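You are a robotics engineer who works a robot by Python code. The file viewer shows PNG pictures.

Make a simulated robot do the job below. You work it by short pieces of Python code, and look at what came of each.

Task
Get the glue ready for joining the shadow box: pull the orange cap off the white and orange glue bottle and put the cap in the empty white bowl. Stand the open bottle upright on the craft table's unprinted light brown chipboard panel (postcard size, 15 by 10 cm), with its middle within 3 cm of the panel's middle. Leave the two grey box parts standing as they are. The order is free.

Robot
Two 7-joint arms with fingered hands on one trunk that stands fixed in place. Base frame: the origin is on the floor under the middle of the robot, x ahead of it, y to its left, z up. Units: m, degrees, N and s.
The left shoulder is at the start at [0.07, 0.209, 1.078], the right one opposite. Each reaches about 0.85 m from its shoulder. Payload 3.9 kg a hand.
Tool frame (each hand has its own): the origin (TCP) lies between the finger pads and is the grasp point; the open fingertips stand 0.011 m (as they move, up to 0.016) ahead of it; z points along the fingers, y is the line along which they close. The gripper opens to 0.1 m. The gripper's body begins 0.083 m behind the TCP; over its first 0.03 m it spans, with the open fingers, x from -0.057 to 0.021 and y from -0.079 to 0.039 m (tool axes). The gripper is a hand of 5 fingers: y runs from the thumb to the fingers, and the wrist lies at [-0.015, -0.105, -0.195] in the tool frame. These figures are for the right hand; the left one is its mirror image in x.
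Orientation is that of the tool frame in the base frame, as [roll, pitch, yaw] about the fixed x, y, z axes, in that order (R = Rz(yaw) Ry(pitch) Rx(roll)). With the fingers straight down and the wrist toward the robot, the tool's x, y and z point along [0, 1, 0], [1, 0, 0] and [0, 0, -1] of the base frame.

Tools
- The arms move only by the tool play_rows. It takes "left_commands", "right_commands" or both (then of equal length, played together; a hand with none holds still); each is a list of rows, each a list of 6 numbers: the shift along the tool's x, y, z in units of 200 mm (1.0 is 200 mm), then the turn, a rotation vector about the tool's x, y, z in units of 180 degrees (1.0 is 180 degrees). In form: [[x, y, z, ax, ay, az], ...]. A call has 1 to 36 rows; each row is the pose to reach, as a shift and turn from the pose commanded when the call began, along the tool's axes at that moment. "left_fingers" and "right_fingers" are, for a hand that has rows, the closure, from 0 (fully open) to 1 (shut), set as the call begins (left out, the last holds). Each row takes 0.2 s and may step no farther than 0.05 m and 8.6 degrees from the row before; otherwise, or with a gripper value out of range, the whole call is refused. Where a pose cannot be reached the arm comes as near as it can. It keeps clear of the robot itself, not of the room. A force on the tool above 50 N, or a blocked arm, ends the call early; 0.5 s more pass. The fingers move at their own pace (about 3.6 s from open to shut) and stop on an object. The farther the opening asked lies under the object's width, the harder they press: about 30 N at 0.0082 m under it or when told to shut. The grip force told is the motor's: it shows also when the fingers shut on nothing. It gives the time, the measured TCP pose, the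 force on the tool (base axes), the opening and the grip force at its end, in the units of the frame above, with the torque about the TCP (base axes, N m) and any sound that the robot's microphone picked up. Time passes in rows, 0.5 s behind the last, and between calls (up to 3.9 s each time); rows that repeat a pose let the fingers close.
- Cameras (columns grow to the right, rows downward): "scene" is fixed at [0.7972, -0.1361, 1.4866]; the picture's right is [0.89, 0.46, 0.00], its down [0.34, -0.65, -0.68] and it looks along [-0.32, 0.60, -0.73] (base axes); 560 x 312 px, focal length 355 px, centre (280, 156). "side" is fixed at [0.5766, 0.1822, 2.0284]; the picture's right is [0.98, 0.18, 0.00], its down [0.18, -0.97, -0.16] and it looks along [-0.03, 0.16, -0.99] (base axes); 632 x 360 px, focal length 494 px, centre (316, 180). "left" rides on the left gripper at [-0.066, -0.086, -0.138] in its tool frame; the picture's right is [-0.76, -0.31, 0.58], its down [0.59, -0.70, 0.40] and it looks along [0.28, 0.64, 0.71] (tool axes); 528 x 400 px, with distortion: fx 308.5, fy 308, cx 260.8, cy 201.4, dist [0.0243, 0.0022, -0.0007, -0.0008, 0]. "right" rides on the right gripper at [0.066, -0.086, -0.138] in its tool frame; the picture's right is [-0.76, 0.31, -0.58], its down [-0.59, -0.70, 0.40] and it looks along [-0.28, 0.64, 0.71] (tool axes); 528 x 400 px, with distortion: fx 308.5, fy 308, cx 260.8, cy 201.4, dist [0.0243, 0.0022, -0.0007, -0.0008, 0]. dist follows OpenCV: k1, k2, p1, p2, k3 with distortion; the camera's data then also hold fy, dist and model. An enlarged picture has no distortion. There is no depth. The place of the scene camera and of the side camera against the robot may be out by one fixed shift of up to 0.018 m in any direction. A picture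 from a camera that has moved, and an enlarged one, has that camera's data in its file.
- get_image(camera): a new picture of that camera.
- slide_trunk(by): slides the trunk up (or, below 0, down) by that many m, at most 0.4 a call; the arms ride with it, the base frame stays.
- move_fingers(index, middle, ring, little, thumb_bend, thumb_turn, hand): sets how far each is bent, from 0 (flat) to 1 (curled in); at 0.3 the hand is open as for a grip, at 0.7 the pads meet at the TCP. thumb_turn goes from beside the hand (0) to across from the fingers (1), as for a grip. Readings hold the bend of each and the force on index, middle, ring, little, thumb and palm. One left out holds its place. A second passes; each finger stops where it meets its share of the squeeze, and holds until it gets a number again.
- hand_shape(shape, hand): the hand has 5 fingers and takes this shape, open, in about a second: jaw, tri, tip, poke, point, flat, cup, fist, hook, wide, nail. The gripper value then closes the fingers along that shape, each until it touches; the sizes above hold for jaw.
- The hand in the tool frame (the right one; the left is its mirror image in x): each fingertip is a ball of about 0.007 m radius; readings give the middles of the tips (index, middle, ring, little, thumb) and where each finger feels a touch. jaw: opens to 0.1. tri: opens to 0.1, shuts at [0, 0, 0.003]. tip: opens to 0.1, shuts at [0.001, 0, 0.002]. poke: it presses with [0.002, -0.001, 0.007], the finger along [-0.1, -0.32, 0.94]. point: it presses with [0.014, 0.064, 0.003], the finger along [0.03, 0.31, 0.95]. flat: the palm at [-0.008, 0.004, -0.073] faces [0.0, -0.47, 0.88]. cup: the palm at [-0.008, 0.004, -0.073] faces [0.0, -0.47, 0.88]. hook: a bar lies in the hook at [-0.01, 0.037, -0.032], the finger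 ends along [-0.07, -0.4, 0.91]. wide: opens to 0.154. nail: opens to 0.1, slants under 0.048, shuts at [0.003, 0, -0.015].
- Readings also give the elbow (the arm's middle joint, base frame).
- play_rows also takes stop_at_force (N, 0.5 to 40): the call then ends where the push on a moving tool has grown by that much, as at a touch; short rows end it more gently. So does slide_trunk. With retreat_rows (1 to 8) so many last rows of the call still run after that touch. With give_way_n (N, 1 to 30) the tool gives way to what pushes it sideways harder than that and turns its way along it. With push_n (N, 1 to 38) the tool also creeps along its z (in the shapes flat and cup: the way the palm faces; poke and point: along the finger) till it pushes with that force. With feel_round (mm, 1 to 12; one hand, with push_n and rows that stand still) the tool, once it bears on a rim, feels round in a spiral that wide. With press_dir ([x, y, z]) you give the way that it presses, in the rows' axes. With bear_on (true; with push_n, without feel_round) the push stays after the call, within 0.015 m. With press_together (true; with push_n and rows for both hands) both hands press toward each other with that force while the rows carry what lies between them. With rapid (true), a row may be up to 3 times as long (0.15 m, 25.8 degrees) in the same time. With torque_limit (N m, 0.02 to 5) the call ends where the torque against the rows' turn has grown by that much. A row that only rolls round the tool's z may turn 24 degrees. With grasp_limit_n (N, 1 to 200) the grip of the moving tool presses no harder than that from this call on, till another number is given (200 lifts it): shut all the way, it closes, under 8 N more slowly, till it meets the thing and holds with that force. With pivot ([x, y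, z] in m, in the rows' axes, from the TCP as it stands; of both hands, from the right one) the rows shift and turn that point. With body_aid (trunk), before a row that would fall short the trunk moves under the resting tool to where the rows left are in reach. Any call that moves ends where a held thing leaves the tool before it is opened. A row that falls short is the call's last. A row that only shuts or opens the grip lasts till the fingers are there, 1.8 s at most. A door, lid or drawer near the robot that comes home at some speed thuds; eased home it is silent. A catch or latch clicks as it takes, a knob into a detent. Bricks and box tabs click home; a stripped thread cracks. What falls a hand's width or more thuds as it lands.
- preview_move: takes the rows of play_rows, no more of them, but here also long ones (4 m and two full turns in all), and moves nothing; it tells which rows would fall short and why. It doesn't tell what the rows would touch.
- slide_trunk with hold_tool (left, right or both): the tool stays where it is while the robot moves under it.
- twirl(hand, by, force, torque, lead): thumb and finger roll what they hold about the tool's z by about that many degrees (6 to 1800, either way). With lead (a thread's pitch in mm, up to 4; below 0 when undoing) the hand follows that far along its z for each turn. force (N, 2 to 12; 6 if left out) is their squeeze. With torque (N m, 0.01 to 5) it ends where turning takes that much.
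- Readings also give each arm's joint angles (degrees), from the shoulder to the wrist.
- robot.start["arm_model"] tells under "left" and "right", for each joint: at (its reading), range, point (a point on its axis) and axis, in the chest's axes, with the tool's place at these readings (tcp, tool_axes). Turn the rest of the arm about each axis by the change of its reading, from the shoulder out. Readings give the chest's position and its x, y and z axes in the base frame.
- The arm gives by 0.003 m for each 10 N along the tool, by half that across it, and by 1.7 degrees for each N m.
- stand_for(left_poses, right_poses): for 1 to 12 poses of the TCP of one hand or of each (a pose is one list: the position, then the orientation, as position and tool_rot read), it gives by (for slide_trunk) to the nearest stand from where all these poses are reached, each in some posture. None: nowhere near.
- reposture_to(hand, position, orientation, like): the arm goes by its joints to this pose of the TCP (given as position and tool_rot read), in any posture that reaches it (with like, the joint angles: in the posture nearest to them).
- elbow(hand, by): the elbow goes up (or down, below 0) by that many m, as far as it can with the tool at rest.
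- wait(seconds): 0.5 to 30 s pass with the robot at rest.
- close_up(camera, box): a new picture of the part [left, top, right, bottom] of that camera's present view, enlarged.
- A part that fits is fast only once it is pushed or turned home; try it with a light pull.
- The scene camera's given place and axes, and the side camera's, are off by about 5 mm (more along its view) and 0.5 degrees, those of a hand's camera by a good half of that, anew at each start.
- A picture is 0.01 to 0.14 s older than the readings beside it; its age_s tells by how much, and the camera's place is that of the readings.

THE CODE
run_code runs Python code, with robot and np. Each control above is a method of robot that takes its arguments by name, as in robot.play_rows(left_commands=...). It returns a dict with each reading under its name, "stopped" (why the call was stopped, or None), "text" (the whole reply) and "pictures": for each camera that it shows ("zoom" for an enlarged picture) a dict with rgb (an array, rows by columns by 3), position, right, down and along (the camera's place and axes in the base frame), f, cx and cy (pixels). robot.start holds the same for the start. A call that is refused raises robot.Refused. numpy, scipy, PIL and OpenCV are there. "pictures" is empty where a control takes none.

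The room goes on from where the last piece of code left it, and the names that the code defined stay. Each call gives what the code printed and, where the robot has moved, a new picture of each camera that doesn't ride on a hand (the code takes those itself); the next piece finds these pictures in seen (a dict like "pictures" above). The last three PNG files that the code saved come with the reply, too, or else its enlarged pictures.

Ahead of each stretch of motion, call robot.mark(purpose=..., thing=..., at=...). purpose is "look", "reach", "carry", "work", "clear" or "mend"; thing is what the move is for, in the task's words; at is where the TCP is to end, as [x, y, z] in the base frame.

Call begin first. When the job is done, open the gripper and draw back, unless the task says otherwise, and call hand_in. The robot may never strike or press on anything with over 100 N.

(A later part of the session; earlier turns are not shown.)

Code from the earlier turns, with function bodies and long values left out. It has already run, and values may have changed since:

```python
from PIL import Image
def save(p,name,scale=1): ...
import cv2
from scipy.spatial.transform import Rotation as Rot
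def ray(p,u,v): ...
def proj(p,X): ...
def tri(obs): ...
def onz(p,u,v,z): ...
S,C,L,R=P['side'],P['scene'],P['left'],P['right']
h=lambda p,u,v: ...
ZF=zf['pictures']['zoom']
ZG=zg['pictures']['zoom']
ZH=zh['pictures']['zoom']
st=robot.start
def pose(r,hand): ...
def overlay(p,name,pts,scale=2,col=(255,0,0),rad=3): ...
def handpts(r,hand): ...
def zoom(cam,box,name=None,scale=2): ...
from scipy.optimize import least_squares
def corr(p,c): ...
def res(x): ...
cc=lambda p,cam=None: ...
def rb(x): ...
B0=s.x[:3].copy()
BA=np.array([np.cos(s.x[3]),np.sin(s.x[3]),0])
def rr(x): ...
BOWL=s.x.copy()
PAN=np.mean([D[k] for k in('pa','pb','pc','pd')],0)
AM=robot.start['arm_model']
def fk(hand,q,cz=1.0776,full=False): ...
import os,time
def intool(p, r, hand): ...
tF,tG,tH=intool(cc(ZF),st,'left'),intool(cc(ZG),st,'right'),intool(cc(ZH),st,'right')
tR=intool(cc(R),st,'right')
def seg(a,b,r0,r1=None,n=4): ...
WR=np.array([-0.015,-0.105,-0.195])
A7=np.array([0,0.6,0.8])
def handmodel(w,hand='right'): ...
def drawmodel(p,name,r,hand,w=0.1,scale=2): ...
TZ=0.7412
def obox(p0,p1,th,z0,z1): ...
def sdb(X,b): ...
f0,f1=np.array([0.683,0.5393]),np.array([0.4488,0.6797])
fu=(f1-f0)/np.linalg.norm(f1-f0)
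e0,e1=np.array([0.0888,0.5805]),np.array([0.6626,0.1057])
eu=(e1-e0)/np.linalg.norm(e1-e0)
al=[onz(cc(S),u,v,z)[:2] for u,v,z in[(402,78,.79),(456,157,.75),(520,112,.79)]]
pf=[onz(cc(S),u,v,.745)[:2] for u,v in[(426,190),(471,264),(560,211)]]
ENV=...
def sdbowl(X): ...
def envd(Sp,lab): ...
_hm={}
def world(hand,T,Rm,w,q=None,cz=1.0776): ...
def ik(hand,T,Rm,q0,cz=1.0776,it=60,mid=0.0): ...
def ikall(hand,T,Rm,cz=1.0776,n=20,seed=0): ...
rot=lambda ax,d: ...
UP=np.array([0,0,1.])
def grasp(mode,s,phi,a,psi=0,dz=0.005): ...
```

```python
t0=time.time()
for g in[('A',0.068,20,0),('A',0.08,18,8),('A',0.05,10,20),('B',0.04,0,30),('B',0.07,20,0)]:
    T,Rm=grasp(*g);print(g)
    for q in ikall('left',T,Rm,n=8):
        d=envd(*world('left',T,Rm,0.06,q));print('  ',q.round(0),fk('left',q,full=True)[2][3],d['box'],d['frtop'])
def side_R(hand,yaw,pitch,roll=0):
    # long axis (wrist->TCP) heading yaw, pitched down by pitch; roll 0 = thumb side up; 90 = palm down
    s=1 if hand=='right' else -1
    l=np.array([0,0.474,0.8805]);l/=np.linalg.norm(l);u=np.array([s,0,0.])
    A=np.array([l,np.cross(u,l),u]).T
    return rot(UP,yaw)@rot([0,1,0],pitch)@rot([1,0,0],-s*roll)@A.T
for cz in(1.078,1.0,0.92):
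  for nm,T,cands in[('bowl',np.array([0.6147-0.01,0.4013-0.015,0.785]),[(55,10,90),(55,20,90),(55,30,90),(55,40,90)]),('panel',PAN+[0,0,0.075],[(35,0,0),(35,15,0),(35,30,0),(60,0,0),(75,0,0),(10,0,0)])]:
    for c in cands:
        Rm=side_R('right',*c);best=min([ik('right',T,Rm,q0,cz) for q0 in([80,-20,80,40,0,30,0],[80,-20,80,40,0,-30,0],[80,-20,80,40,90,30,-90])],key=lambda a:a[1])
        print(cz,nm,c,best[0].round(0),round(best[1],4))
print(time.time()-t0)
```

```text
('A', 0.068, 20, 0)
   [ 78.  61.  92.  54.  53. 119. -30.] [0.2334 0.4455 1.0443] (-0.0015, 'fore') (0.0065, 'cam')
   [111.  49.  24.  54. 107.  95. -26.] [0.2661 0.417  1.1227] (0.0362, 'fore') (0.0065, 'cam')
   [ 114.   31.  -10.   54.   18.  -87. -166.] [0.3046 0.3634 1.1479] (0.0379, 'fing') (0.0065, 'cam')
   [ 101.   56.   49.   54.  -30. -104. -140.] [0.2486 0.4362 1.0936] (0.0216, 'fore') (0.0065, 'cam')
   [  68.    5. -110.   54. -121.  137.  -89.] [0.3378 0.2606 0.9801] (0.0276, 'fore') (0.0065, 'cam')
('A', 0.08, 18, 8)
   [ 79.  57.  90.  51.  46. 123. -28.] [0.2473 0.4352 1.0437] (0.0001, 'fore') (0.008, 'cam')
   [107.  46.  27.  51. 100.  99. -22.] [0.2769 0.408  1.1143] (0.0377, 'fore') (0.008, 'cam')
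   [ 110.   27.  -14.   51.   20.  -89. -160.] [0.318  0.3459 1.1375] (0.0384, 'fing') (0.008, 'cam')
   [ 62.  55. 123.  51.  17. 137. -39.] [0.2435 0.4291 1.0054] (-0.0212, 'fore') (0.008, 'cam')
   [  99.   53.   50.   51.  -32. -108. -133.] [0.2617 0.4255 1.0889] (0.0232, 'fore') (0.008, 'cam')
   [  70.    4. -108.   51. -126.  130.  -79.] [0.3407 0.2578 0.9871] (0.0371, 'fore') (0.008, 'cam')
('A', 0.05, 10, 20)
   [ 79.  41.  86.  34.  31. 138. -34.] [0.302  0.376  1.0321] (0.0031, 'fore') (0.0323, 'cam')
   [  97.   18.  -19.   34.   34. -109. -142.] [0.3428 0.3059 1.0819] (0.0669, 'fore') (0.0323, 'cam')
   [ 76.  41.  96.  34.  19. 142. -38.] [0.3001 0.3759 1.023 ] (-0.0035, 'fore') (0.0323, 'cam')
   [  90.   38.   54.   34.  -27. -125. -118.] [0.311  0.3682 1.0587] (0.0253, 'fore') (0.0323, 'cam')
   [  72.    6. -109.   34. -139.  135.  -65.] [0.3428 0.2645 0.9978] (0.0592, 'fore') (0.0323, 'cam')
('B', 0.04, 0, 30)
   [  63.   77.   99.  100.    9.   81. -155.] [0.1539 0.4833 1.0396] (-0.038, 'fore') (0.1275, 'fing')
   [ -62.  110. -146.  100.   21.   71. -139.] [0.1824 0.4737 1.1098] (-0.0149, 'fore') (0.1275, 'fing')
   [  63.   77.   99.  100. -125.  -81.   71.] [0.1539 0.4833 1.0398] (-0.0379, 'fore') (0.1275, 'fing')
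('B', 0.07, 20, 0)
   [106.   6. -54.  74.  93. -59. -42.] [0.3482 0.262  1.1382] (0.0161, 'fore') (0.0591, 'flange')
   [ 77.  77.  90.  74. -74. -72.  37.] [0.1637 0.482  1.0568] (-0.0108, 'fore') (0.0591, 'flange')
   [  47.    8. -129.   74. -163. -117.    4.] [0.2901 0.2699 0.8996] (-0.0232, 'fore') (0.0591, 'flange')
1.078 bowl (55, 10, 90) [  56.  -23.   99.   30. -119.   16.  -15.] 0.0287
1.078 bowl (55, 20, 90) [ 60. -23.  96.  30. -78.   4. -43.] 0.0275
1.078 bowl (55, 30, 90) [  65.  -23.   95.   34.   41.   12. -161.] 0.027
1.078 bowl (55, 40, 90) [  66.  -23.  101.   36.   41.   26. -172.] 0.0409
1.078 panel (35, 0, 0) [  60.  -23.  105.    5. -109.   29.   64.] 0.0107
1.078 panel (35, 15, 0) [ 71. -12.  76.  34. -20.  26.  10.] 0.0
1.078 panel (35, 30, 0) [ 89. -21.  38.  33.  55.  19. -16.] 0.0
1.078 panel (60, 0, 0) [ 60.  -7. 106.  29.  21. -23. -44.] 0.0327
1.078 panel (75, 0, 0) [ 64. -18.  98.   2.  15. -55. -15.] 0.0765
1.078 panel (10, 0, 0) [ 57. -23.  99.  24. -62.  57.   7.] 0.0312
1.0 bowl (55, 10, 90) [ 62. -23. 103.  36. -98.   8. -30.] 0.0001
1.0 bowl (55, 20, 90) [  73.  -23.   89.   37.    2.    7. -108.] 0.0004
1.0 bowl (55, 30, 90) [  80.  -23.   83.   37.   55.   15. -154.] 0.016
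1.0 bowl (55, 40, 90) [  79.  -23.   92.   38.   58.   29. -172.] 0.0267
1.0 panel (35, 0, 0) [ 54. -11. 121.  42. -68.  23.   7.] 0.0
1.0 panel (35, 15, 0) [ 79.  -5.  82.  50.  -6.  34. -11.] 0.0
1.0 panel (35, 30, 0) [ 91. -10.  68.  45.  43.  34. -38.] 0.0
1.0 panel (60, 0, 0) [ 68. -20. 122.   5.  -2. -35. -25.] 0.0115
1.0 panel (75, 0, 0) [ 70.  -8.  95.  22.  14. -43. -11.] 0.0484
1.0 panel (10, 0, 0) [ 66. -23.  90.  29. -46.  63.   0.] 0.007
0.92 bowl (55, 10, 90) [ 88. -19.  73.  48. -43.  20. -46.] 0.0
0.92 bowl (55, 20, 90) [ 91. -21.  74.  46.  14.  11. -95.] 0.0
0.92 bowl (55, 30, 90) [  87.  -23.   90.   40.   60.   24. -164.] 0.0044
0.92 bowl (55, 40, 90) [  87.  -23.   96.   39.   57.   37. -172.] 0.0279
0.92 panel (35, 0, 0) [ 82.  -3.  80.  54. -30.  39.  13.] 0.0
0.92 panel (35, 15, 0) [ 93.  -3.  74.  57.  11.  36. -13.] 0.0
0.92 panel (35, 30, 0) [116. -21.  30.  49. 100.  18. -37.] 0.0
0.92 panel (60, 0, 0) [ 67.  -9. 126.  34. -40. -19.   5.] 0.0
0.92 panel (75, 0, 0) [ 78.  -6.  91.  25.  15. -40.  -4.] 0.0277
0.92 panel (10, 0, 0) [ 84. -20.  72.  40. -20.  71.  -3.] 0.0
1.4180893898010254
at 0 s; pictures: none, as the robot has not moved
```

```python
from scipy.spatial.distance import cdist
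def H(T,Rm):
    M=np.eye(4);M[:3,:3]=Rm;M[:3,3]=T;return M
inv=np.linalg.inv
# bottle frame: origin at its foot, x toward the cap, z down at the start
HB0=H(B0,np.array([BA,np.cross(-UP,BA),-UP]).T)
def G(s,th,a,dz=0.0):
    Rm=rot([1,0,0],th)@rot([0,1,0],a);return H(np.array([s,0,0])-dz*Rm[:,2],Rm)
def hh(HL,wl,HR,wr,ql=None,qr=None,cz=1.0776):
    a,la=world('left',HL[:3,3],HL[:3,:3],wl,ql,cz);b,lb=world('right',HR[:3,3],HR[:3,:3],wr,qr,cz)
    d=cdist(a[:,:3],b[:,:3])-a[:,3:]-b[:,3];i,j=np.unravel_index(d.argmin(),d.shape);return round(float(d.min()),4),str(la[i]),str(lb[j])
print(np.allclose(HB0@G(0.035,5,22,0.005),H(*grasp('B',0.035,5,22))))
for sL,aL,sR,aR in[(0.03,25,0.088,-15),(0.035,25,0.088,-15),(0.03,25,0.08,-20)]:
    print(sL,aL,sR,aR)
    for th in(-70,-80,-90,-100,-110,-120,-135,-150,180,150,135,120,105,90,75,60):
        print('  ',th,hh(G(sL,0,aL),0.04,G(sR,th,aR),0.07),hh(G(sL,0,aL),0.04,G(sR,th,aR),0.04),hh(G(sL,0,aL),0.06,G(sR,th,aR),0.04))
```

```text
True
0.03 25 0.088 -15
   -70 (0.0013, 'fing', 'fing') (0.003, 'fing', 'fing') (0.0111, 'fing', 'fing')
   -80 (0.0064, 'fing', 'fing') (0.006, 'fing', 'fing') (0.0145, 'fing', 'fing')
   -90 (0.0123, 'fing', 'fing') (0.0099, 'fing', 'fing') (0.013, 'thumb', 'fing')
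   -100 (0.015, 'thumb', 'fing') (0.0099, 'thumb', 'fing') (0.0107, 'thumb', 'fing')
   -110 (0.0128, 'thumb', 'fing') (0.0091, 'thumb', 'fing') (0.0082, 'thumb', 'fing')
   -120 (0.0107, 'thumb', 'fing') (0.0066, 'thumb', 'fing') (0.0061, 'thumb', 'fing')
   -135 (0.0108, 'thumb', 'fing') (0.0049, 'thumb', 'fing') (0.0024, 'thumb', 'fing')
   -150 (0.0109, 'thumb', 'fing') (0.0017, 'thumb', 'fing') (0.001, 'thumb', 'fing')
   180 (0.0119, 'thumb', 'fing') (0.0061, 'thumb', 'fing') (0.0087, 'thumb', 'fing')
   150 (0.0073, 'fing', 'thumb') (0.0082, 'fing', 'thumb') (0.0132, 'fing', 'thumb')
   135 (0.0075, 'fing', 'thumb') (0.0096, 'fing', 'thumb') (0.013, 'fing', 'thumb')
   120 (0.0102, 'fing', 'thumb') (0.0096, 'fing', 'thumb') (0.0116, 'fing', 'thumb')
   105 (0.0131, 'fing', 'thumb') (0.01, 'fing', 'thumb') (0.0128, 'fing', 'thumb')
   90 (0.016, 'fing', 'thumb') (0.0109, 'fing', 'fing') (0.0109, 'fing', 'fing')
   75 (0.0165, 'fing', 'fing') (0.0041, 'fing', 'fing') (0.0019, 'fing', 'fing')
   60 (0.0111, 'fing', 'fing') (-0.002, 'fing', 'fing') (-0.0048, 'fing', 'fing')
0.035 25 0.088 -15
   -70 (-0.0019, 'fing', 'fing') (0.0004, 'fing', 'fing') (0.0092, 'fing', 'fing')
   -80 (0.0034, 'fing', 'fing') (0.0038, 'fing', 'fing') (0.0128, 'fing', 'fing')
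   -90 (0.0099, 'fing', 'fing') (0.0076, 'thumb', 'fing') (0.0085, 'thumb', 'fing')
   -100 (0.0109, 'thumb', 'fing') (0.0051, 'thumb', 'fing') (0.006, 'thumb', 'fing')
   -110 (0.0086, 'thumb', 'fing') (0.0043, 'thumb', 'fing') (0.0037, 'thumb', 'fing')
   -120 (0.0061, 'thumb', 'fing') (0.002, 'thumb', 'fing') (0.0012, 'thumb', 'fing')
   -135 (0.0064, 'thumb', 'fing') (-0.0, 'thumb', 'fing') (-0.0023, 'thumb', 'fing')
   -150 (0.0072, 'thumb', 'fing') (-0.0028, 'thumb', 'fing') (-0.0037, 'thumb', 'fing')
   180 (0.0092, 'thumb', 'fing') (0.0027, 'thumb', 'fing') (0.0057, 'thumb', 'fing')
   150 (0.0025, 'fing', 'thumb') (0.0038, 'fing', 'thumb') (0.0095, 'fing', 'thumb')
   135 (0.0028, 'fing', 'thumb') (0.0051, 'fing', 'thumb') (0.0087, 'fing', 'thumb')
   120 (0.0056, 'fing', 'thumb') (0.0049, 'fing', 'thumb') (0.0068, 'fing', 'thumb')
   105 (0.0081, 'fing', 'thumb') (0.0051, 'fing', 'thumb') (0.0083, 'fing', 'thumb')
   90 (0.0115, 'fing', 'thumb') (0.0087, 'fing', 'thumb') (0.01, 'fing', 'fing')
   75 (0.0156, 'fing', 'fing') (0.0032, 'fing', 'fing') (0.0004, 'fing', 'fing')
   60 (0.0104, 'fing', 'fing') (-0.0034, 'fing', 'fing') (-0.0075, 'fing', 'fing')
0.03 25 0.08 -20
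   -70 (-0.0033, 'fing', 'fing') (0.0003, 'fing', 'fing') (0.0094, 'fing', 'fing')
   -80 (0.0029, 'fing', 'fing') (0.0041, 'fing', 'fing') (0.0133, 'fing', 'fing')
   -90 (0.0099, 'fing', 'fing') (0.0075, 'thumb', 'fing') (0.0086, 'thumb', 'fing')
   -100 (0.011, 'thumb', 'fing') (0.0046, 'thumb', 'fing') (0.0053, 'thumb', 'fing')
   -110 (0.0077, 'thumb', 'fing') (0.0025, 'thumb', 'fing') (0.0034, 'thumb', 'fing')
   -120 (0.0058, 'thumb', 'fing') (0.0007, 'thumb', 'fing') (0.0014, 'thumb', 'fing')
   -135 (0.0073, 'thumb', 'fing') (-0.0003, 'thumb', 'fing') (-0.0023, 'thumb', 'fing')
   -150 (0.0085, 'thumb', 'fing') (-0.0028, 'thumb', 'fing') (-0.0052, 'thumb', 'fing')
   180 (0.0089, 'thumb', 'fing') (0.0039, 'thumb', 'fing') (0.0064, 'thumb', 'fing')
   150 (-0.0007, 'fing', 'thumb') (0.0008, 'fing', 'thumb') (0.0071, 'fing', 'thumb')
   135 (-0.0004, 'fing', 'thumb') (0.0026, 'fing', 'thumb') (0.0066, 'fing', 'thumb')
   120 (0.0033, 'fing', 'thumb') (0.0025, 'fing', 'thumb') (0.0052, 'fing', 'thumb')
   105 (0.0065, 'fing', 'thumb') (0.0035, 'fing', 'thumb') (0.007, 'fing', 'thumb')
   90 (0.0103, 'fing', 'thumb') (0.0075, 'fing', 'thumb') (0.0097, 'fing', 'fing')
   75 (0.0164, 'fing', 'thumb') (0.0028, 'fing', 'fing') (0.0004, 'fing', 'fing')
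   60 (0.0109, 'fing', 'fing') (-0.0029, 'fing', 'fing') (-0.0061, 'fing', 'fing')
at 0 s; pictures: none, as the robot has not moved
```

```python
from scipy.interpolate import CubicSpline
from scipy.spatial.transform import Slerp
def ang(A,B): return np.degrees(np.linalg.norm(Rot.from_matrix(A[:3,:3].T@B[:3,:3]).as_rotvec()))
def lerp(A,B,t):
    rv=Rot.from_matrix(A[:3,:3].T@B[:3,:3]).as_rotvec();return H(A[:3,3]*(1-t)+B[:3,3]*t,A[:3,:3]@Rot.from_rotvec(rv*t).as_matrix())
def bez(Hs,t):
    Hs=list(Hs)
    while len(Hs)>1:Hs=[lerp(a,b,t) for a,b in zip(Hs[:-1],Hs[1:])]
    return Hs[0]
def dense(Hs,n=40): return [bez(Hs,t) for t in np.linspace(0,1,n)]
def timed(Ds,v=0.035,w=7.5,n=None,ramp=2):
    c=np.r_[0,np.cumsum([max(np.linalg.norm(a[:3,3]-b[:3,3])/v,ang(a,b)/w,1e-9) for a,b in zip(Ds[:-1],Ds[1:])])]
    def prof(n):
        k=np.arange(n);return np.minimum(1,np.minimum(k+1,n-k)/(ramp+1))
    if n is None:
        n=1
        while prof(n).sum()<c[-1]:n+=1
    sp=np.cumsum(prof(n));sp=sp/sp[-1]*c[-1];out=[]
    for s_ in sp:
        i=min(np.searchsorted(c,s_-1e-12)-1,len(Ds)-2);i=max(i,0);out.append(lerp(Ds[i],Ds[i+1],(s_-c[i])/(c[i+1]-c[i])))
    return out
def rows(H0,Hs):
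    o=[]
    for Hh in Hs:
        M=inv(H0)@Hh;o.append([float(x) for x in np.r_[M[:3,3]/0.2,Rot.from_matrix(M[:3,:3]).as_rotvec()/np.pi]])
    return o
def track(hand,Hs,q,w,cz=1.0776,show=True):
    qs=[];worst={};em=0;q0=np.array(q)
    for Hh in Hs:
        q,e=ik(hand,Hh[:3,3],Hh[:3,:3],q,cz);qs.append(q);em=max(em,e)
        if show:
          for k,v in envd(*world(hand,Hh[:3,3],Hh[:3,:3],w,q,cz)).items():
            if k not in worst or v[0]<worst[k][0]:worst[k]=v
    step=np.abs(np.diff(np.r_[[q0],qs],axis=0)).max()
    if show: print(hand,len(Hs),'err %.4f step %.0f'%(em,step),q.round(0),'elbow',fk(hand,q,cz,True)[2][3].round(2),{k:v for k,v in worst.items() if v[0]<0.06})
    return qs
def sh(Hh,d): M=Hh.copy();M[:3,3]+=d;return M
def back(Hh,d): return sh(Hh,-d*Hh[:3,2])
HL0,HR0=H(*pose(st,'left')),H(*pose(st,'right'))
GL=G(0.03,4,24,0.002);GR=G(0.09,-90,-15,0.0)
Hg=HB0@GL;Hpre=back(Hg,0.075)
p1=timed(dense([HL0,sh(lerp(HL0,Hg,0.3),[0,0,0])*1,Hpre][:1]+[H([0.55,0.42,1.05],lerp(HL0,Hg,.5)[:3,:3]),back(Hg,0.2),Hpre]))
ql=track('left',p1,st['left_joint angles'],0.08)[-1]
ql=track('left',timed(dense([Hpre,Hg]),v=0.015),ql,0.065)[-1];qg=ql
def bottle_pose(mid,head,tilt,roll):
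    Rm=rot(UP,head)@rot([0,1,0],-tilt)@rot([1,0,0],180+roll);return H(np.array(mid)-0.06*Rm[:,0],Rm)
def upright(foot,head):  # head = heading of right hand z
    z=rot(UP,head+90)@[1,0,0];return H(foot,np.array([UP,np.cross(z,UP),z]).T)
for hp in[([0.55,0.25,0.97],125,15,35),([0.55,0.25,0.97],125,0,45),([0.53,0.22,0.98],115,20,40),([0.53,0.25,0.98],135,30,35)]:
    print(hp);HB=bottle_pose(*hp);HLh=HB@GL;HRh=HB@GR
    a=track('left',timed(dense([Hg,sh(Hg,[0.01,-0.03,0.13]),HLh])),qg,0.04)[-1]
    b=track('right',timed(dense([HR0,back(HRh,0.09),HRh])),st['right_joint angles'],0.07)[-1]
    print(hh(HLh,0.04,HRh,0.04,a,b),HRh[:3,2],HLh[:3,2])
    HU=upright([0.62,0.22,0.80],65)
    b=track('right',timed(dense([HRh,HU@GR])),b,0.04)[-1]
    b=track('right',timed(dense([HU@GR,upright(PAN,62)@GR])),b,0.04)[-1]
```

```text
left 12 err 0.0001 step 10 [ 127.  -13.  -37.  101. -108.   12.  109.] elbow [0.31 0.16 1.23] {'bowl': (0.0412, 'fing')}
left 7 err 0.0001 step 8 [ 129.   15.  -19.   98. -113.  -15.  105.] elbow [0.3  0.29 1.23] {'box': (0.0423, 'fore'), 'table': (0.0055, 'fing'), 'bowl': (0.0181, 'fing')}
([0.55, 0.25, 0.97], 125, 15, 35)
left 12 err 0.1467 step 79 [  81.  -23. -133.   43. -164.  164.  100.] elbow [0.34 0.12 1.06] {'box': (0.0482, 'fore'), 'table': (0.0166, 'fing'), 'bowl': (0.0216, 'fing')}
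right 11 err 0.0001 step 56 [ 131.  -23.   52.   94. -130.  -79.  169.] elbow [ 0.27 -0.07  1.23] {}
(-0.0976, 'upper', 'fore') [ 0.7093  0.3665 -0.6021] [-0.8017  0.1426 -0.5805]
right 13 err 0.0254 step 9 [  68.   10.   94.   86. -164.  -58.  172.] elbow [ 0.34 -0.23  0.97] {}
right 6 err 0.0357 step 12 [  75.  -12.   81.   37. -164.  -29.  172.] elbow [ 0.33 -0.12  1.  ] {'table': (0.0465, 'fing')}
([0.55, 0.25, 0.97], 125, 0, 45)
left 12 err 0.0836 step 41 [  89.  -22. -115.   46. -164.  164.   97.] elbow [0.35 0.12 1.08] {'box': (0.0483, 'fore'), 'table': (0.0168, 'fing'), 'bowl': (0.0217, 'fing')}
right 10 err 0.0001 step 42 [ 133.  -23.   54.   92. -126.  -71.  144.] elbow [ 0.27 -0.07  1.24] {}
(-0.0931, 'upper', 'fore') [ 0.7079  0.1797 -0.683 ] [-0.7981 -0.0623 -0.5993]
right 15 err 0.0254 step 8 [  68.   10.   94.   86. -164.  -58.  172.] elbow [ 0.34 -0.23  0.97] {}
right 6 err 0.0357 step 12 [  75.  -12.   81.   37. -164.  -29.  172.] elbow [ 0.33 -0.12  1.  ] {'table': (0.0465, 'fing')}
([0.53, 0.22, 0.98], 115, 20, 40)
left 13 err 0.0940 step 101 [  75.  -23. -147.   42. -164.  164.   78.] elbow [0.34 0.11 1.03] {'box': (0.0481, 'fore'), 'table': (0.0165, 'fing'), 'bowl': (0.0215, 'fing')}
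right 11 err 0.0001 step 40 [ 141.  -23.   55.   99. -113.  -79.  170.] elbow [ 0.25 -0.07  1.26] {}
(-0.0792, 'upper', 'fore') [ 0.6837  0.2847 -0.672 ] [-0.8317  0.2819 -0.4784]
right 12 err 0.0254 step 12 [  68.   10.   94.   86. -164.  -58.  172.] elbow [ 0.34 -0.23  0.97] {}
right 6 err 0.0357 step 12 [  75.  -12.   81.   37. -164.  -29.  172.] elbow [ 0.33 -0.12  1.  ] {'table': (0.0465, 'fing')}
([0.53, 0.25, 0.98], 135, 30, 35)
left 12 err 0.1139 step 91 [  73.  -23. -143.   48. -164.  164.  103.] elbow [0.34 0.11 1.02] {'box': (0.0484, 'fore'), 'table': (0.0168, 'fing'), 'bowl': (0.0217, 'fing')}
right 11 err 0.0001 step 71 [ 124.   -7.   58.  103. -147.  -72.  172.] elbow [ 0.31 -0.15  1.22] {}
(-0.093, 'upper', 'fore') [ 0.5221  0.5969 -0.6092] [-0.9066  0.0936 -0.4115]
right 11 err 0.0254 step 8 [  68.   10.   94.   86. -164.  -58.  172.] elbow [ 0.34 -0.23  0.97] {}
right 6 err 0.0357 step 12 [  75.  -12.   81.   37. -164.  -29.  172.] elbow [ 0.33 -0.12  1.  ] {'table': (0.0465, 'fing')}
at 0 s; pictures: none, as the robot has not moved
```

```python
p2=timed(dense([Hpre,Hg]),v=0.03)
HB=bottle_pose([0.55,0.25,0.97],115,0,25)
p3=timed(dense([Hg,sh(Hg,[0.01,-0.03,0.13]),HB@GL]))
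r=robot.preview_move(left_commands=rows(HL0,p1+p2+p3));print(r)
pr=timed(dense([HR0,back(HB@GR,0.09),HB@GR]))+timed(dense([HB@GR,HU@GR]))+timed(dense([HU@GR,upright(PAN,62)@GR]))
print(len(pr))
r=robot.preview_move(right_commands=rows(HR0,pr[-36:]));print(r)
```

```text
{'stopped': None, 'text': "left hand would fall short: row 23, 24, 25, 26, 27, 28, 29 (row 23: the arm would meet the robot's body; short by 0.024 m and 2.0 degrees; another posture of the arm reaches the last pose; with body_aid the robot looks for a place from which the rows are in reach)\nleft fingertips at the last pose, as now bent (base frame): [[0.608, 0.238, 0.942], [0.604, 0.255, 0.944], [0.603, 0.27, 0.953], [0.609, 0.278, 0.977], [0.515, 0.202, 0.997]]", 'left hand would fall short': "row 23, 24, 25, 26, 27, 28, 29 (row 23: the arm would meet the robot's body; short by 0.024 m and 2.0 degrees; another posture of the arm reaches the last pose; with body_aid the robot looks for a place from which the rows are in reach)", 'left fingertips at the last pose, as now bent (base frame)': [[0.608, 0.238, 0.942], [0.604, 0.255, 0.944], [0.603, 0.27, 0.953], [0.609, 0.278, 0.977], [0.515, 0.202, 0.997]], 'pictures': {}}
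33
{'stopped': None, 'text': 'right hand would fall short: row 23, 24, 25, 26, 27, 28, 29, 30, 31, 32, 33 (row 23: joint 5, 7 at its end (1 is at the shoulder); short by 0.012 m and 7.0 degrees; another posture of the arm reaches the last pose; with body_aid the robot looks for a place from which the rows are in reach)\nright fingertips at the last pose, as now bent (base frame): [[0.784, 0.201, 0.841], [0.786, 0.199, 0.823], [0.782, 0.192, 0.808], [0.767, 0.173, 0.799], [0.685, 0.255, 0.834]]', 'right hand would fall short': 'row 23, 24, 25, 26, 27, 28, 29, 30, 31, 32, 33 (row 23: joint 5, 7 at its end (1 is at the shoulder); short by 0.012 m and 7.0 degrees; another posture of the arm reaches the last pose; with body_aid the robot looks for a place from which the rows are in reach)', 'right fingertips at the last pose, as now bent (base frame)': [[0.784, 0.201, 0.841], [0.786, 0.199, 0.823], [0.782, 0.192, 0.808], [0.767, 0.173, 0.799], [0.685, 0.255, 0.834]], 'pictures': {}}
at 0 s; pictures: scene, side
```

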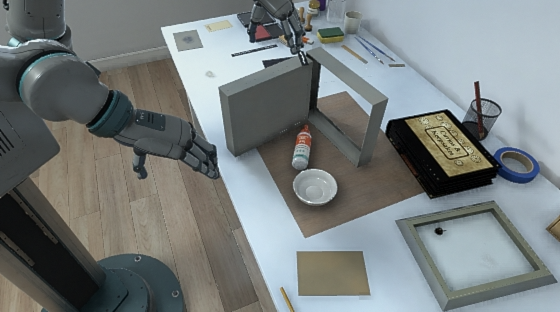

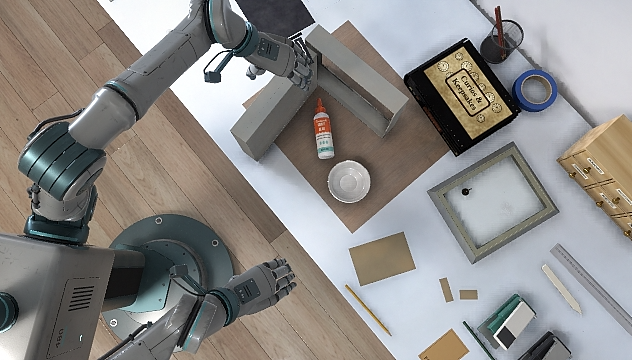

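```python
allp=p1+p2+p3
qs=track('left',allp,st['left_joint angles'],0.1,show=False)
for i,(Hh,q) in enumerate(zip(allp,qs)): print(i+1,Hh[:3,3].round(3),q.round(0),hh(Hh,0.1,HR0,0.1,q,st['right_joint angles']))
```

```text
1 [0.432 0.53  1.043] [ 157.    2.  -61.  100. -139.   69.   75.] (0.1462, 'upper', 'cam')
2 [0.449 0.515 1.043] [ 156.   -2.  -60.  101. -136.   66.   78.] (0.1321, 'upper', 'cam')
3 [0.473 0.492 1.039] [ 152.   -7.  -58.  102. -132.   62.   83.] (0.1099, 'upper', 'cam')
4 [0.498 0.471 1.03 ] [ 148.  -13.  -56.  103. -128.   58.   89.] (0.087, 'upper', 'cam')
5 [0.52  0.452 1.015] [ 144.  -19.  -55.  103. -124.   53.   95.] (0.0515, 'fore', 'cam')
6 [0.539 0.439 0.991] [ 139.  -23.  -53.  103. -122.   48.  102.] (0.0165, 'fore', 'cam')
7 [0.552 0.432 0.961] [ 138.  -23.  -48.  102. -123.   38.  111.] (0.0005, 'fore', 'cam')
8 [0.558 0.432 0.928] [ 134.  -23.  -46.  102. -122.   31.  116.] (-0.0184, 'fore', 'cam')
9 [0.559 0.437 0.895] [ 130.  -22.  -44.  102. -118.   26.  117.] (-0.0296, 'fore', 'cam')
10 [0.556 0.446 0.863] [ 127.  -19.  -42.  101. -114.   20.  115.] (-0.035, 'fore', 'cam')
11 [0.553 0.453 0.842] [ 127.  -16.  -39.  101. -110.   15.  112.] (-0.0265, 'fore', 'cam')
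12 [0.551 0.457 0.832] [ 127.  -13.  -37.  101. -108.   12.  109.] (-0.0203, 'upper', 'cam')
13 [0.55  0.46  0.824] [ 127.  -11.  -35.  101. -107.   10.  107.] (-0.0134, 'upper', 'cam')
14 [0.547 0.466 0.809] [ 128.   -5.  -31.  100. -104.    3.  103.] (0.0105, 'upper', 'cam')
15 [0.542 0.475 0.786] [ 131.    8.  -22.   99. -106.  -10.  100.] (0.0674, 'upper', 'cam')
16 [0.539 0.481 0.771] [ 130.   14.  -19.   98. -111.  -14.  103.] (0.0855, 'upper', 'cam')
17 [0.537 0.484 0.764] [ 129.   16.  -18.   98. -113.  -16.  104.] (0.0918, 'upper', 'cam')
18 [0.538 0.481 0.775] [ 131.   13.  -20.   99. -110.  -13.  102.] (0.0841, 'upper', 'cam')
19 [0.54  0.473 0.797] [ 131.    4.  -25.  100. -101.   -5.   96.] (0.0491, 'upper', 'cam')
20 [0.543 0.456 0.827] [ 125.  -15.  -39.  101. -109.   15.  110.] (-0.0306, 'upper', 'cam')
21 [0.546 0.434 0.854] [ 125.  -23.  -44.  101. -119.   25.  120.] (-0.0534, 'fore', 'cam')
22 [0.549 0.408 0.877] [ 131.  -23.  -39.  100. -141.   28.  139.] (-0.0398, 'fore', 'cam')
23 [0.551 0.38  0.898] [ 136.  -23.  -35.   99. -158.   34.  151.] (-0.0314, 'fore', 'cam')
24 [0.554 0.35  0.916] [ 138.  -23.  -33.   96. -164.   42.  153.] (-0.0243, 'fore', 'cam')
25 [0.556 0.319 0.932] [ 139.  -23.  -33.   93. -164.   50.  150.] (-0.0207, 'fore', 'cam')
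26 [0.559 0.288 0.947] [ 139.  -23.  -33.   89. -164.   58.  148.] (-0.018, 'fore', 'cam')
27 [0.561 0.255 0.96 ] [ 138.  -23.  -33.   85. -164.   66.  146.] (-0.0188, 'fore', 'cam')
28 [0.563 0.233 0.968] [ 136.  -23.  -34.   81. -164.   72.  145.] (-0.0225, 'fore', 'cam')
29 [0.564 0.222 0.972] [ 134.  -23.  -36.   77. -164.   77.  144.] (-0.0263, 'fore', 'cam')
at 0 s; pictures: none, as the robot has not moved
```

```python
FK=lambda hand,q:H(*fk(hand,q))
qLp=np.array([129,15,-19,98,-20,-15,12.]);qLp,e=ik('left',Hg[:3,3],Hg[:3,:3],qLp);print(qLp,e,fk('left',qLp,full=True)[2][3])
for q2 in(-10,0,10,20,30,40,50):
    best=None
    for q in ikall('left',Hg[:3,3],Hg[:3,:3],n=60,seed=1):
        if q[5]<0 and q[0]>100 and (best is None or abs(q[1]-q2)<abs(best[1]-q2)):best=q
    print(best.round(0),fk('left',best,full=True)[2][3],envd(*world('left',Hg[:3,3],Hg[:3,:3],0.065,best))['box'])
HRp=upright(PAN,62)@GR
qRp,e=ik('right',HRp[:3,3],HRp[:3,:3],[71,-12,76,34,-20,26,10]);print(qRp,e)
qR0=np.array(st['right_joint angles'])
def opt(th,seed):
    GRt=G(0.09,th,-15,0);rs=np.random.RandomState(seed)
    def f(x):
        ql,qr=x[:7],x[7:];HL,HR=FK('left',ql),FK('right',qr);M=inv(HL@inv(GL)@GRt)@HR
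        r=list(M[:3,3]/0.001)+list(np.degrees(Rot.from_matrix(M[:3,:3]).as_rotvec())/0.3)
        r+=[ang(HL,Hg)/40,ang(HL,HL0)/40,ang(HR,HR0)/40,ang(HR,HRp)/40]
        r+=list((HL[:3,3]-[0.56,0.27,0.92])/[0.08,0.1,0.05])
        r+=list((ql-[125,20,-15,90,0,-35,0])/[40,30,40,40,80,50,80])+list((qr-[100,0,65,75,0,35,0])/[40,20,40,40,80,50,80])
        a,la=world('left',HL[:3,3],HL[:3,:3],0.04,ql);b,lb=world('right',HR[:3,3],HR[:3,:3],0.04,qr)
        a=a[np.isin(la,['cam','wrist','fore','upper','flange'])]
        d=cdist(a[:,:3],b[:,:3])-a[:,3:]-b[:,3];r.append(max(0,0.05-d.min())/0.005)
        return np.array(r)
    lo=np.r_[np.array(AM['left']['range'])[:,0],np.array(AM['right']['range'])[:,0]]+10;hi=np.r_[np.array(AM['left']['range'])[:,1],np.array(AM['right']['range'])[:,1]]-10
    x0=np.clip(np.r_[[125,20,-15,90,0,-35,0],[100,0,65,75,0,35,0]]+rs.randn(14)*25,lo+1,hi-1)
    s=least_squares(f,x0,bounds=(lo,hi),max_nfev=80)
    ql,qr=s.x[:7],s.x[7:];HL,HR=FK('left',ql),FK('right',qr);HB=HL@inv(GL)
    print(th,round(s.cost,1),ql.round(0),qr.round(0),'\n    foot',HB[:3,3],'axis',HB[:3,0],'zL',HL[:3,2],'zR',HR[:3,2],[round(x) for x in(ang(HL,Hg),ang(HL,HL0),ang(HR,HR0),ang(HR,HRp))])
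    return s.x
sols={}
for th in(-92,100,180):
    for sd in range(2): sols[th,sd]=opt(th,sd)
```

```text
[122.2736  -0.041  -30.2293  97.7273 -20.5292   5.665   17.4964] 8.136903748134957e-06 [0.3273 0.2235 1.2098]
[ 117.   -7.  -37.   98.  125.  -12. -111.] [0.3367 0.1894 1.189 ] (0.0496, 'fore')
[ 117.   -7.  -37.   98.  125.  -12. -111.] [0.3367 0.1894 1.189 ] (0.0496, 'fore')
[ 117.   -7.  -37.   98.  125.  -12. -111.] [0.3367 0.1894 1.189 ] (0.0496, 'fore')
[ 134.   40.   -2.   98. -107.  -38.   86.] [0.2491 0.3934 1.2107] (0.0252, 'fore')
[ 134.   40.   -2.   98. -107.  -38.   86.] [0.2491 0.3934 1.2107] (0.0252, 'fore')
[ 134.   40.   -2.   98. -107.  -38.   86.] [0.2491 0.3934 1.2107] (0.0252, 'fore')
[ 131.   58.   14.   98. -109.  -55.   78.] [0.2073 0.45   1.16  ] (0.0074, 'fore')
[ 73.3944 -11.5216  72.9788  37.665  -22.5588  32.2696   5.3902] 2.2024805180914735e-05
-92 11.7 [141.  -0.  -7.  83.   9. -66.  55.] [ 41.  -3. 102.  83. 118. -44.  99.] 
    foot [0.5832 0.2491 0.9153] axis [-0.7462  0.6306 -0.2136] zL [-0.4562 -0.1893 -0.8695] zR [ 0.829   0.4659 -0.3094] [40, 50, 73, 103]
-92 8.0 [132.  -1.  -4.  69.   9. -88.  59.] [ 86. -13.  66.  84. -45.  88. -92.] 
    foot [0.5751 0.2503 0.9115] axis [-0.6834  0.7284  0.0491] zL [-0.6721 -0.0223 -0.7401] zR [ 0.786   0.4134 -0.4596] [39, 56, 63, 88]
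100 14.8 [134.  60.   2. 128. 138. -82. 104.] [114.  -5.  54.  64.  -4. -32.  54.] 
    foot [0.5366 0.2336 0.8829] axis [0.3236 0.379  0.867 ] zL [ 0.9676  0.2526 -0.0024] zR [-0.4073  0.774  -0.4848] [104, 103, 72, 53]
100 338.4 [ 116.  -12.   70.   95.  -22. -125.  151.] [ 104.  -13.   39.   75.   43. -149.   68.] 
    foot [ 0.3176 -0.1002  0.8554] axis [-0.4048  0.8921  0.2009] zL [-0.5111  0.3958 -0.7629] zR [-0.6656 -0.6639  0.3409] [21, 46, 112, 170]
180 20.4 [ 130.   30.    2.   73.   49. -104.   64.] [  41.   12.  102.   79.   49.  -63. -162.] 
    foot [0.5365 0.2247 0.9351] axis [-0.9709  0.1095 -0.2132] zL [-0.4961 -0.8633 -0.0922] zR [0.3437 0.9305 0.1265] [99, 96, 104, 103]
180 16.4 [ 129.   21.   -1.   70.   47. -110.   57.] [  63.   -0.   65.   74. -128.  100.  -66.] 
    foot [0.5176 0.2209 0.9313] axis [-0.8911  0.394  -0.2252] zL [-0.7015 -0.6786 -0.2179] zR [0.5707 0.7802 0.2562] [85, 84, 107, 103]
at 0 s; pictures: none, as the robot has not moved
```

```python
GL=G(0.03,6,24,0.003);GR=G(0.09,-92,-15,0.0)
Hg=HB0@GL;Hpre=back(Hg,0.07)
xs=sols[-92,1];HB=sh(FK('left',xs[:7])@inv(G(0.03,4,24,0.002)),[0.02,-0.04,-0.01]);HLh=HB@GL;HRh=HB@GR
HRw=sh(back(HRh,0.07),[0.0,-0.10,0.0])
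qRw,e=ik('right',HRw[:3,3],HRw[:3,:3],xs[7:]);print(HRw[:3,3],qRw,e,fk('right',qRw,full=True)[2][[3,5]])
dR=[FK('right',qR0+(qRw-qR0)*t) for t in np.linspace(0,1,30)]
print(np.array([d[:3,3] for d in dR[::4]]))
dL=dense([HL0,H([0.55,0.43,1.05],lerp(HL0,Hg,.5)[:3,:3]),back(Hg,0.19),Hpre])
n=max(len(timed(dL,v=0.03)),len(timed(dR)));p1=timed(dL,n=n);r1=timed(dR,n=n)
a=track('left',p1,st['left_joint angles'],0.08);b=track('right',r1,qR0,0.1)
print([hh(x,0.08,y,0.1,qa,qb)[0] for x,y,qa,qb in zip(p1,r1,a,b)])
p2=timed(dense([Hpre,Hg]),v=0.03)
p3=timed(dense([Hg,H(Hg[:3,3]+[0.005,-0.02,0.11],lerp(Hg,HLh,0.5)[:3,:3]),HLh]))
a2=track('left',p2+p3,a[-1],0.05)
for x,q in zip(p2+p3,a2):print(q.round(0),hh(x,0.05,HRw,0.08,q,b[-1]))
print(robot.preview_move(left_commands=rows(HL0,p1+p2+p3),right_commands=rows(HR0,r1+[r1[-1]]*(len(p2+p3))))['text'])
HU=upright([0.62,0.22,0.80],65)
rest=timed(dense([HRw,back(HRh,0.07),HRh]),v=0.05,ramp=0)+timed(dense([HRh,HU@GR]),w=8.5,ramp=0)+timed(dense([HU@GR,upright(PAN,62)@GR]),v=0.05,ramp=0)
print(len(r1+rest));print(robot.preview_move(right_commands=rows(HR0,r1+rest))['text'])
```

```text
[0.4786 0.147  0.938 ] [ 98.0766  16.2409  58.3595 123.1306 -55.6853 100.0447 -94.2743] 1.733080835223691e-06 [[ 0.353  -0.265   1.1021]
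 [ 0.2941  0.0233  0.9357]]
[[0.4627 0.133  1.0327]
 [0.4624 0.1713 1.0004]
 [0.4585 0.2037 0.9806]
 [0.4551 0.2262 0.9721]
 [0.4556 0.2349 0.9711]
 [0.4613 0.2267 0.9712]
 [0.4704 0.2008 0.9649]
 [0.4779 0.1593 0.9455]]
left 15 err 0.0000 step 6 [ 122.  -16.  -42.   98. -110.   19.  112.] elbow [0.32 0.15 1.21] {'bowl': (0.0366, 'fing')}
right 15 err 0.0001 step 14 [133. -16.  38. 123. -32. 111. -59.] elbow [ 0.28 -0.11  1.25] {}
[0.1481, 0.1436, 0.1379, 0.1334, 0.1301, 0.1248, 0.0985, 0.0695, 0.0521, 0.0355, 0.0393, 0.0596, 0.0801, 0.0945, 0.1032]
left 16 err 0.1039 step 31 [ 100.  -23.  -73.   41. -164.  121.  149.] elbow [0.34 0.12 1.11] {'box': (0.0498, 'fore'), 'table': (0.0052, 'fing'), 'bowl': (0.0179, 'fing')}
[ 122.  -15.  -41.   98. -109.   17.  110.] (0.1076, 'fore', 'fing')
[ 122.  -12.  -39.   98. -106.   14.  107.] (0.1104, 'fore', 'fing')
[ 123.   -5.  -33.   97. -100.    6.   99.] (0.121, 'fore', 'fing')
[127.   6. -25.  97. -99.  -5.  94.] (0.1419, 'fore', 'fing')
[ 127.   10.  -23.   96. -103.   -8.   96.] (0.1485, 'fore', 'fing')
[ 118.   -8.  -38.   96. -102.   12.  104.] (0.1084, 'fore', 'fing')
[ 113.  -17.  -48.   94. -115.   27.  119.] (0.087, 'fore', 'fing')
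[ 111.  -22.  -56.   90. -128.   41.  130.] (0.0666, 'upper', 'fore')
[ 114.  -23.  -54.   87. -143.   49.  141.] (0.0653, 'upper', 'fore')
[ 117.  -23.  -51.   83. -155.   57.  150.] (0.0676, 'upper', 'fore')
[ 119.  -23.  -48.   79. -164.   65.  155.] (0.0686, 'upper', 'fore')
[ 120.  -23.  -45.   74. -164.   73.  159.] (0.0687, 'upper', 'fore')
[ 121.  -23.  -39.   69. -164.   80.  163.] (0.0676, 'upper', 'fore')
[ 117.  -23.  -42.   60. -164.   92.  161.] (0.0633, 'upper', 'fore')
[ 100.  -23.  -73.   44. -164.  118.  148.] (0.0482, 'fore', 'fing')
[ 100.  -23.  -73.   41. -164.  121.  149.] (0.0461, 'fore', 'fing')
left hand would fall short: row 24, 26, 27, 28, 29, 30, 31 (row 24: the arm would meet the robot's body; short by 0.007 m and 1.0 degrees; another posture of the arm reaches the last pose; with body_aid the robot looks for a place from which the rows are in reach)
left fingertips at the last pose, as now bent (base frame): [[0.61, 0.26, 0.87], [0.601, 0.275, 0.872], [0.597, 0.289, 0.881], [0.602, 0.3, 0.904], [0.541, 0.199, 0.936]]
right fingertips at the last pose, as now bent (base frame): [[0.496, 0.168, 0.987], [0.508, 0.156, 0.988], [0.513, 0.139, 0.991], [0.503, 0.116, 0.998], [0.46, 0.132, 0.886]]
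33
every row is in reach
right fingertips at the last pose, as now bent (base frame): [[0.783, 0.199, 0.841], [0.785, 0.197, 0.823], [0.781, 0.19, 0.808], [0.765, 0.171, 0.799], [0.686, 0.257, 0.834]]
at 0 s; pictures: scene, side
```

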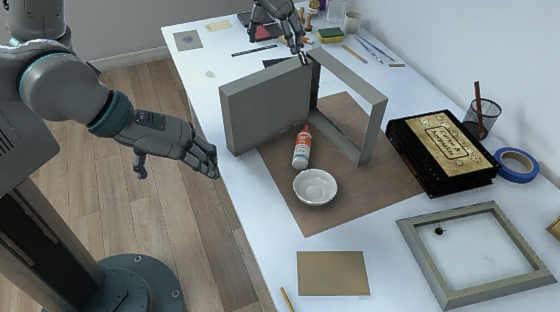

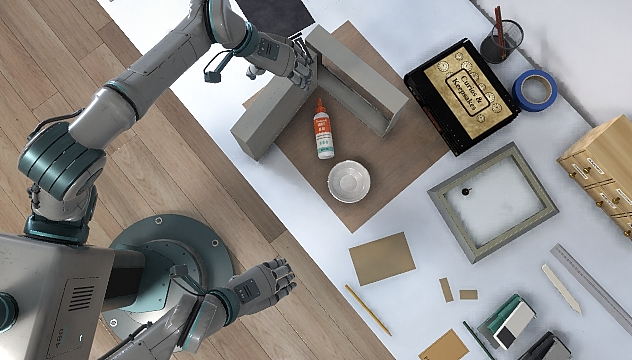

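```python
def iklike(hand,Hh,like,wt=[1,1,1,1,1,1,1]):
    rg=np.array(AM[hand]['range'])
    def f(q):
        M=inv(Hh)@FK(hand,q);return np.r_[M[:3,3]/0.0001,Rot.from_matrix(M[:3,:3]).as_rotvec()/0.0005,(q-like)*np.array(wt)/30]
    return least_squares(f,np.clip(like,rg[:,0]+1,rg[:,1]-1),bounds=(rg[:,0],rg[:,1])).x
def jpath(hand,H0,q0,H1,q1,n=30):
    A,B=FK(hand,q0),FK(hand,q1);dA,dB=inv(A)@H0,inv(B)@H1
    return [FK(hand,np.array(q0)+(np.array(q1)-q0)*t)@lerp(dA,dB,t) for t in np.linspace(0,1,n)]
qL0=np.array(st['left_joint angles'])
GL=G(0.03,7,22,0.003);Hg=HB0@GL;HLh=HB@GL
Hpre=sh(Hg,0.07*(0.5*UP-0.5*Hg[:3,2]))
qpre=iklike('left',Hpre,np.array([128,5,-25,98,-30,-8,25.]));print(qpre.round(0))
dL=jpath('left',HL0,qL0,Hpre,qpre);print(np.array([d[:3,3] for d in dL[::3]]))
for d in dL[::3]: print(envd(*world('left',d[:3,3],d[:3,:3],0.1))['box'],end='')
p1=timed(dL,n=15)
p2=timed(dense([Hpre,Hg]),v=0.03)
p3=timed(dense([Hg,H(Hg[:3,3]+[0.005,-0.02,0.11],lerp(Hg,HLh,0.4)[:3,:3]),HLh]))
a=track('left',p1+p2+p3,qL0,0.06)
for q in a: print(q.round(0))
print(robot.preview_move(left_commands=rows(HL0,p1+p2+p3),right_commands=rows(HR0,r1+[r1[-1]]*(len(p2+p3))))['text'])
```

```text
[136.   7. -25.  98. -30. -10.  24.]
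[[0.4243 0.5374 1.0432]
 [0.4682 0.5406 1.0348]
 [0.5063 0.5431 1.0258]
 [0.5375 0.5449 1.0146]
 [0.5609 0.5458 0.9998]
 [0.5761 0.5449 0.9803]
 [0.5831 0.5409 0.9555]
 [0.5821 0.532  0.9257]
 [0.5737 0.5166 0.8918]
 [0.5586 0.4933 0.8558]]
(0.0721, 'thumb')(0.0578, 'thumb')(0.0468, 'thumb')(0.0499, 'thumb')(0.0604, 'thumb')(0.0698, 'thumb')(0.0776, 'thumb')(0.0837, 'thumb')(0.0829, 'flange')(0.0831, 'flange')left 31 err 0.0001 step 14 [125.   6.  12.  58.   1. -99.  71.] elbow [0.32 0.23 1.22] {'box': (0.0502, 'fore'), 'frtop': (0.0029, 'fing'), 'frpost': (0.0437, 'fing'), 'frback': (0.0455, 'fing'), 'table': (0.0046, 'fing'), 'bowl': (0.0185, 'fing')}
[ 158.    4.  -61.   99. -138.   68.   73.]
[ 158.    5.  -59.   99. -134.   64.   72.]
[ 157.    6.  -56.   99. -128.   58.   69.]
[ 156.    6.  -53.   99. -121.   52.   66.]
[ 155.    7.  -49.   98. -113.   44.   62.]
[ 154.    8.  -45.   98. -103.   36.   57.]
[151.   9. -41.  98. -90.  27.  50.]
[147.   7. -39.  98. -76.  21.  43.]
[142.   4. -38.  98. -68.  18.  43.]
[139.   3. -37.  98. -65.  13.  46.]
[139.   4. -33.  98. -66.   6.  50.]
[139.   7. -28.  98. -66.  -2.  53.]
[140.  12. -23.  98. -65. -11.  53.]
[140.  14. -20.  98. -63. -15.  52.]
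[140.  15. -18.  98. -61. -17.  51.]
[138.  14. -19.  98. -62. -16.  52.]
[136.  13. -20.  97. -64. -12.  54.]
[131.  10. -23.  96. -65.  -7.  57.]
[127.   8. -25.  96. -66.  -3.  59.]
[125.   6. -26.  95. -66.  -1.  60.]
[130.  13. -21.  95. -66. -10.  58.]
[135.  20. -14.  94. -61. -24.  54.]
[138.  23.  -8.  91. -51. -38.  50.]
[138.  22.  -4.  88. -42. -49.  50.]
[137.  20.  -0.  84. -34. -59.  52.]
[136.  18.   3.  80. -26. -68.  55.]
[134.  15.   6.  76. -19. -76.  58.]
[131.  12.   8.  71. -12. -83.  62.]
[128.   9.  10.  65.  -6. -91.  66.]
[126.   7.  11.  61.  -1. -96.  70.]
[125.   6.  12.  58.   1. -99.  71.]
every row is in reach
left fingertips at the last pose, as now bent (base frame): [[0.609, 0.26, 0.869], [0.6, 0.274, 0.871], [0.595, 0.289, 0.879], [0.601, 0.301, 0.902], [0.541, 0.2, 0.937]]
right fingertips at the last pose, as now bent (base frame): [[0.496, 0.168, 0.987], [0.508, 0.156, 0.988], [0.513, 0.139, 0.991], [0.503, 0.116, 0.998], [0.46, 0.132, 0.886]]
at 0 s; pictures: scene, side
```

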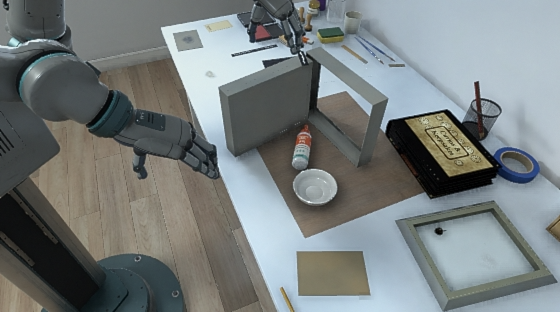

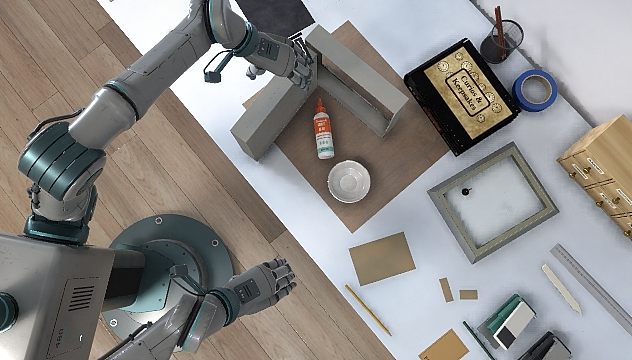

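```python
dL0=jpath('left',HL0,qL0,Hpre,qpre)
for off in([-0.02,-0.03,0.01],[-0.01,-0.045,0.015],[-0.025,-0.04,0.01]):
    dL=[sh(d,np.array(off)*np.sin(np.pi*t)**2) for d,t in zip(dL0,np.linspace(0,1,30)**1.2)]
    p1=timed(dL,n=15)
    a=track('left',p1,qL0,0.08);a2=track('left',p2+p3,a[-1],0.06)
    print(min(hh(x,0.08,y,0.1,qa,qb)[0] for x,y,qa,qb in zip(p1,r1,a,b)))
    print(robot.preview_move(left_commands=rows(HL0,p1+p2+p3),right_commands=rows(HR0,r1+[r1[-1]]*(len(p2+p3))))['text'][:200])
# a straighter path for the right hand
for k in(0.0,0.4):
    dR2=[H(k*d[:3,3]+(1-k)*lerp(HR0,HRw,t)[:3,3],d[:3,:3]) for d,t in zip(jpath('right',HR0,qR0,HRw,qRw),np.linspace(0,1,30))]
    rr1=timed(dR2,n=15);bb=track('right',rr1+rest,qR0,0.07)
    print(k,robot.preview_move(right_commands=rows(HR0,rr1+rest))['text'][:200])
print([ang(HR0,x).round() for x in r1],[ang(x,y).round(1) for x,y in zip(r1[:-1],r1[1:])])
```

```text
left 15 err 0.0001 step 17 [139.  14. -19.  98. -59. -16.  50.] elbow [0.27 0.29 1.27] {'box': (0.0501, 'thumb'), 'frtop': (0.0265, 'fing'), 'frpost': (0.0572, 'fing'), 'bowl': (0.0463, 'fing')}
left 16 err 0.0001 step 14 [125.   6.  11.  58.   2. -98.  71.] elbow [0.32 0.23 1.22] {'box': (0.0503, 'fore'), 'table': (0.0046, 'fing'), 'bowl': (0.0185, 'fing')}
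0.0744
every row is in reach
left fingertips at the last pose, as now bent (base frame): [[0.609, 0.26, 0.869], [0.6, 0.274, 0.871], [0.595, 0.289, 0.879], [0.601, 0.301, 0.902], [0.541, 0.2, 0.937]]
right f
left 15 err 0.0001 step 16 [140.  16. -18.  98. -63. -18.  52.] elbow [0.27 0.3  1.27] {'box': (0.0521, 'thumb'), 'frtop': (0.0312, 'fing'), 'frpost': (0.0548, 'fing'), 'bowl': (0.0463, 'fing')}
left 16 err 0.0001 step 14 [124.   6.  12.  58.   1. -99.  72.] elbow [0.32 0.23 1.22] {'box': (0.0502, 'fore'), 'table': (0.0046, 'fing'), 'bowl': (0.0185, 'fing')}
0.0651
every row is in reach
left fingertips at the last pose, as now bent (base frame): [[0.609, 0.26, 0.869], [0.6, 0.274, 0.871], [0.595, 0.289, 0.879], [0.601, 0.301, 0.902], [0.541, 0.2, 0.937]]
right f
left 15 err 0.0001 step 18 [139.  14. -19.  98. -58. -16.  49.] elbow [0.27 0.29 1.27] {'box': (0.0501, 'thumb'), 'frtop': (0.0331, 'fing'), 'bowl': (0.0463, 'fing')}
left 16 err 0.0001 step 14 [125.   5.  11.  58.   2. -98.  71.] elbow [0.32 0.23 1.22] {'box': (0.0503, 'fore'), 'table': (0.0046, 'fing'), 'bowl': (0.0185, 'fing')}
0.0666
every row is in reach
left fingertips at the last pose, as now bent (base frame): [[0.609, 0.26, 0.869], [0.6, 0.274, 0.871], [0.595, 0.289, 0.879], [0.601, 0.301, 0.902], [0.541, 0.2, 0.937]]
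right f
right 33 err 0.0001 step 21 [ 68. -11.  86.  38. -28.  34.  -5.] elbow [ 0.33 -0.12  0.97] {'table': (0.0473, 'fing')}
0.0 every row is in reach
right fingertips at the last pose, as now bent (base frame): [[0.783, 0.199, 0.841], [0.785, 0.197, 0.823], [0.781, 0.19, 0.808], [0.765, 0.171, 0.799], [0.686, 0.257, 0.834]]
right 33 err 0.0001 step 21 [ 71. -12.  79.  38. -25.  35.  -1.] elbow [ 0.33 -0.12  0.98] {'table': (0.0473, 'fing')}
0.4 every row is in reach
right fingertips at the last pose, as now bent (base frame): [[0.783, 0.199, 0.841], [0.785, 0.197, 0.823], [0.781, 0.19, 0.808], [0.765, 0.171, 0.799], [0.686, 0.257, 0.834]]
[np.float64(3.0), np.float64(8.0), np.float64(15.0), np.float64(22.0), np.float64(30.0), np.float64(37.0), np.float64(43.0), np.float64(49.0), np.float64(54.0), np.float64(58.0), np.float64(61.0), np.float64(63.0), np.float64(63.0), np.float64(63.0), np.float64(63.0)] [np.float64(5.0), np.float64(7.5), np.float64(7.5), np.float64(7.5), np.float64(7.5), np.float64(7.5), np.float64(7.4), np.float64(7.4), np.float64(7.4), np.float64(7.4), np.float64(7.4), np.float64(7.4), np.float64(5.0), np.float64(2.5)]
at 0 s; pictures: scene, side
```

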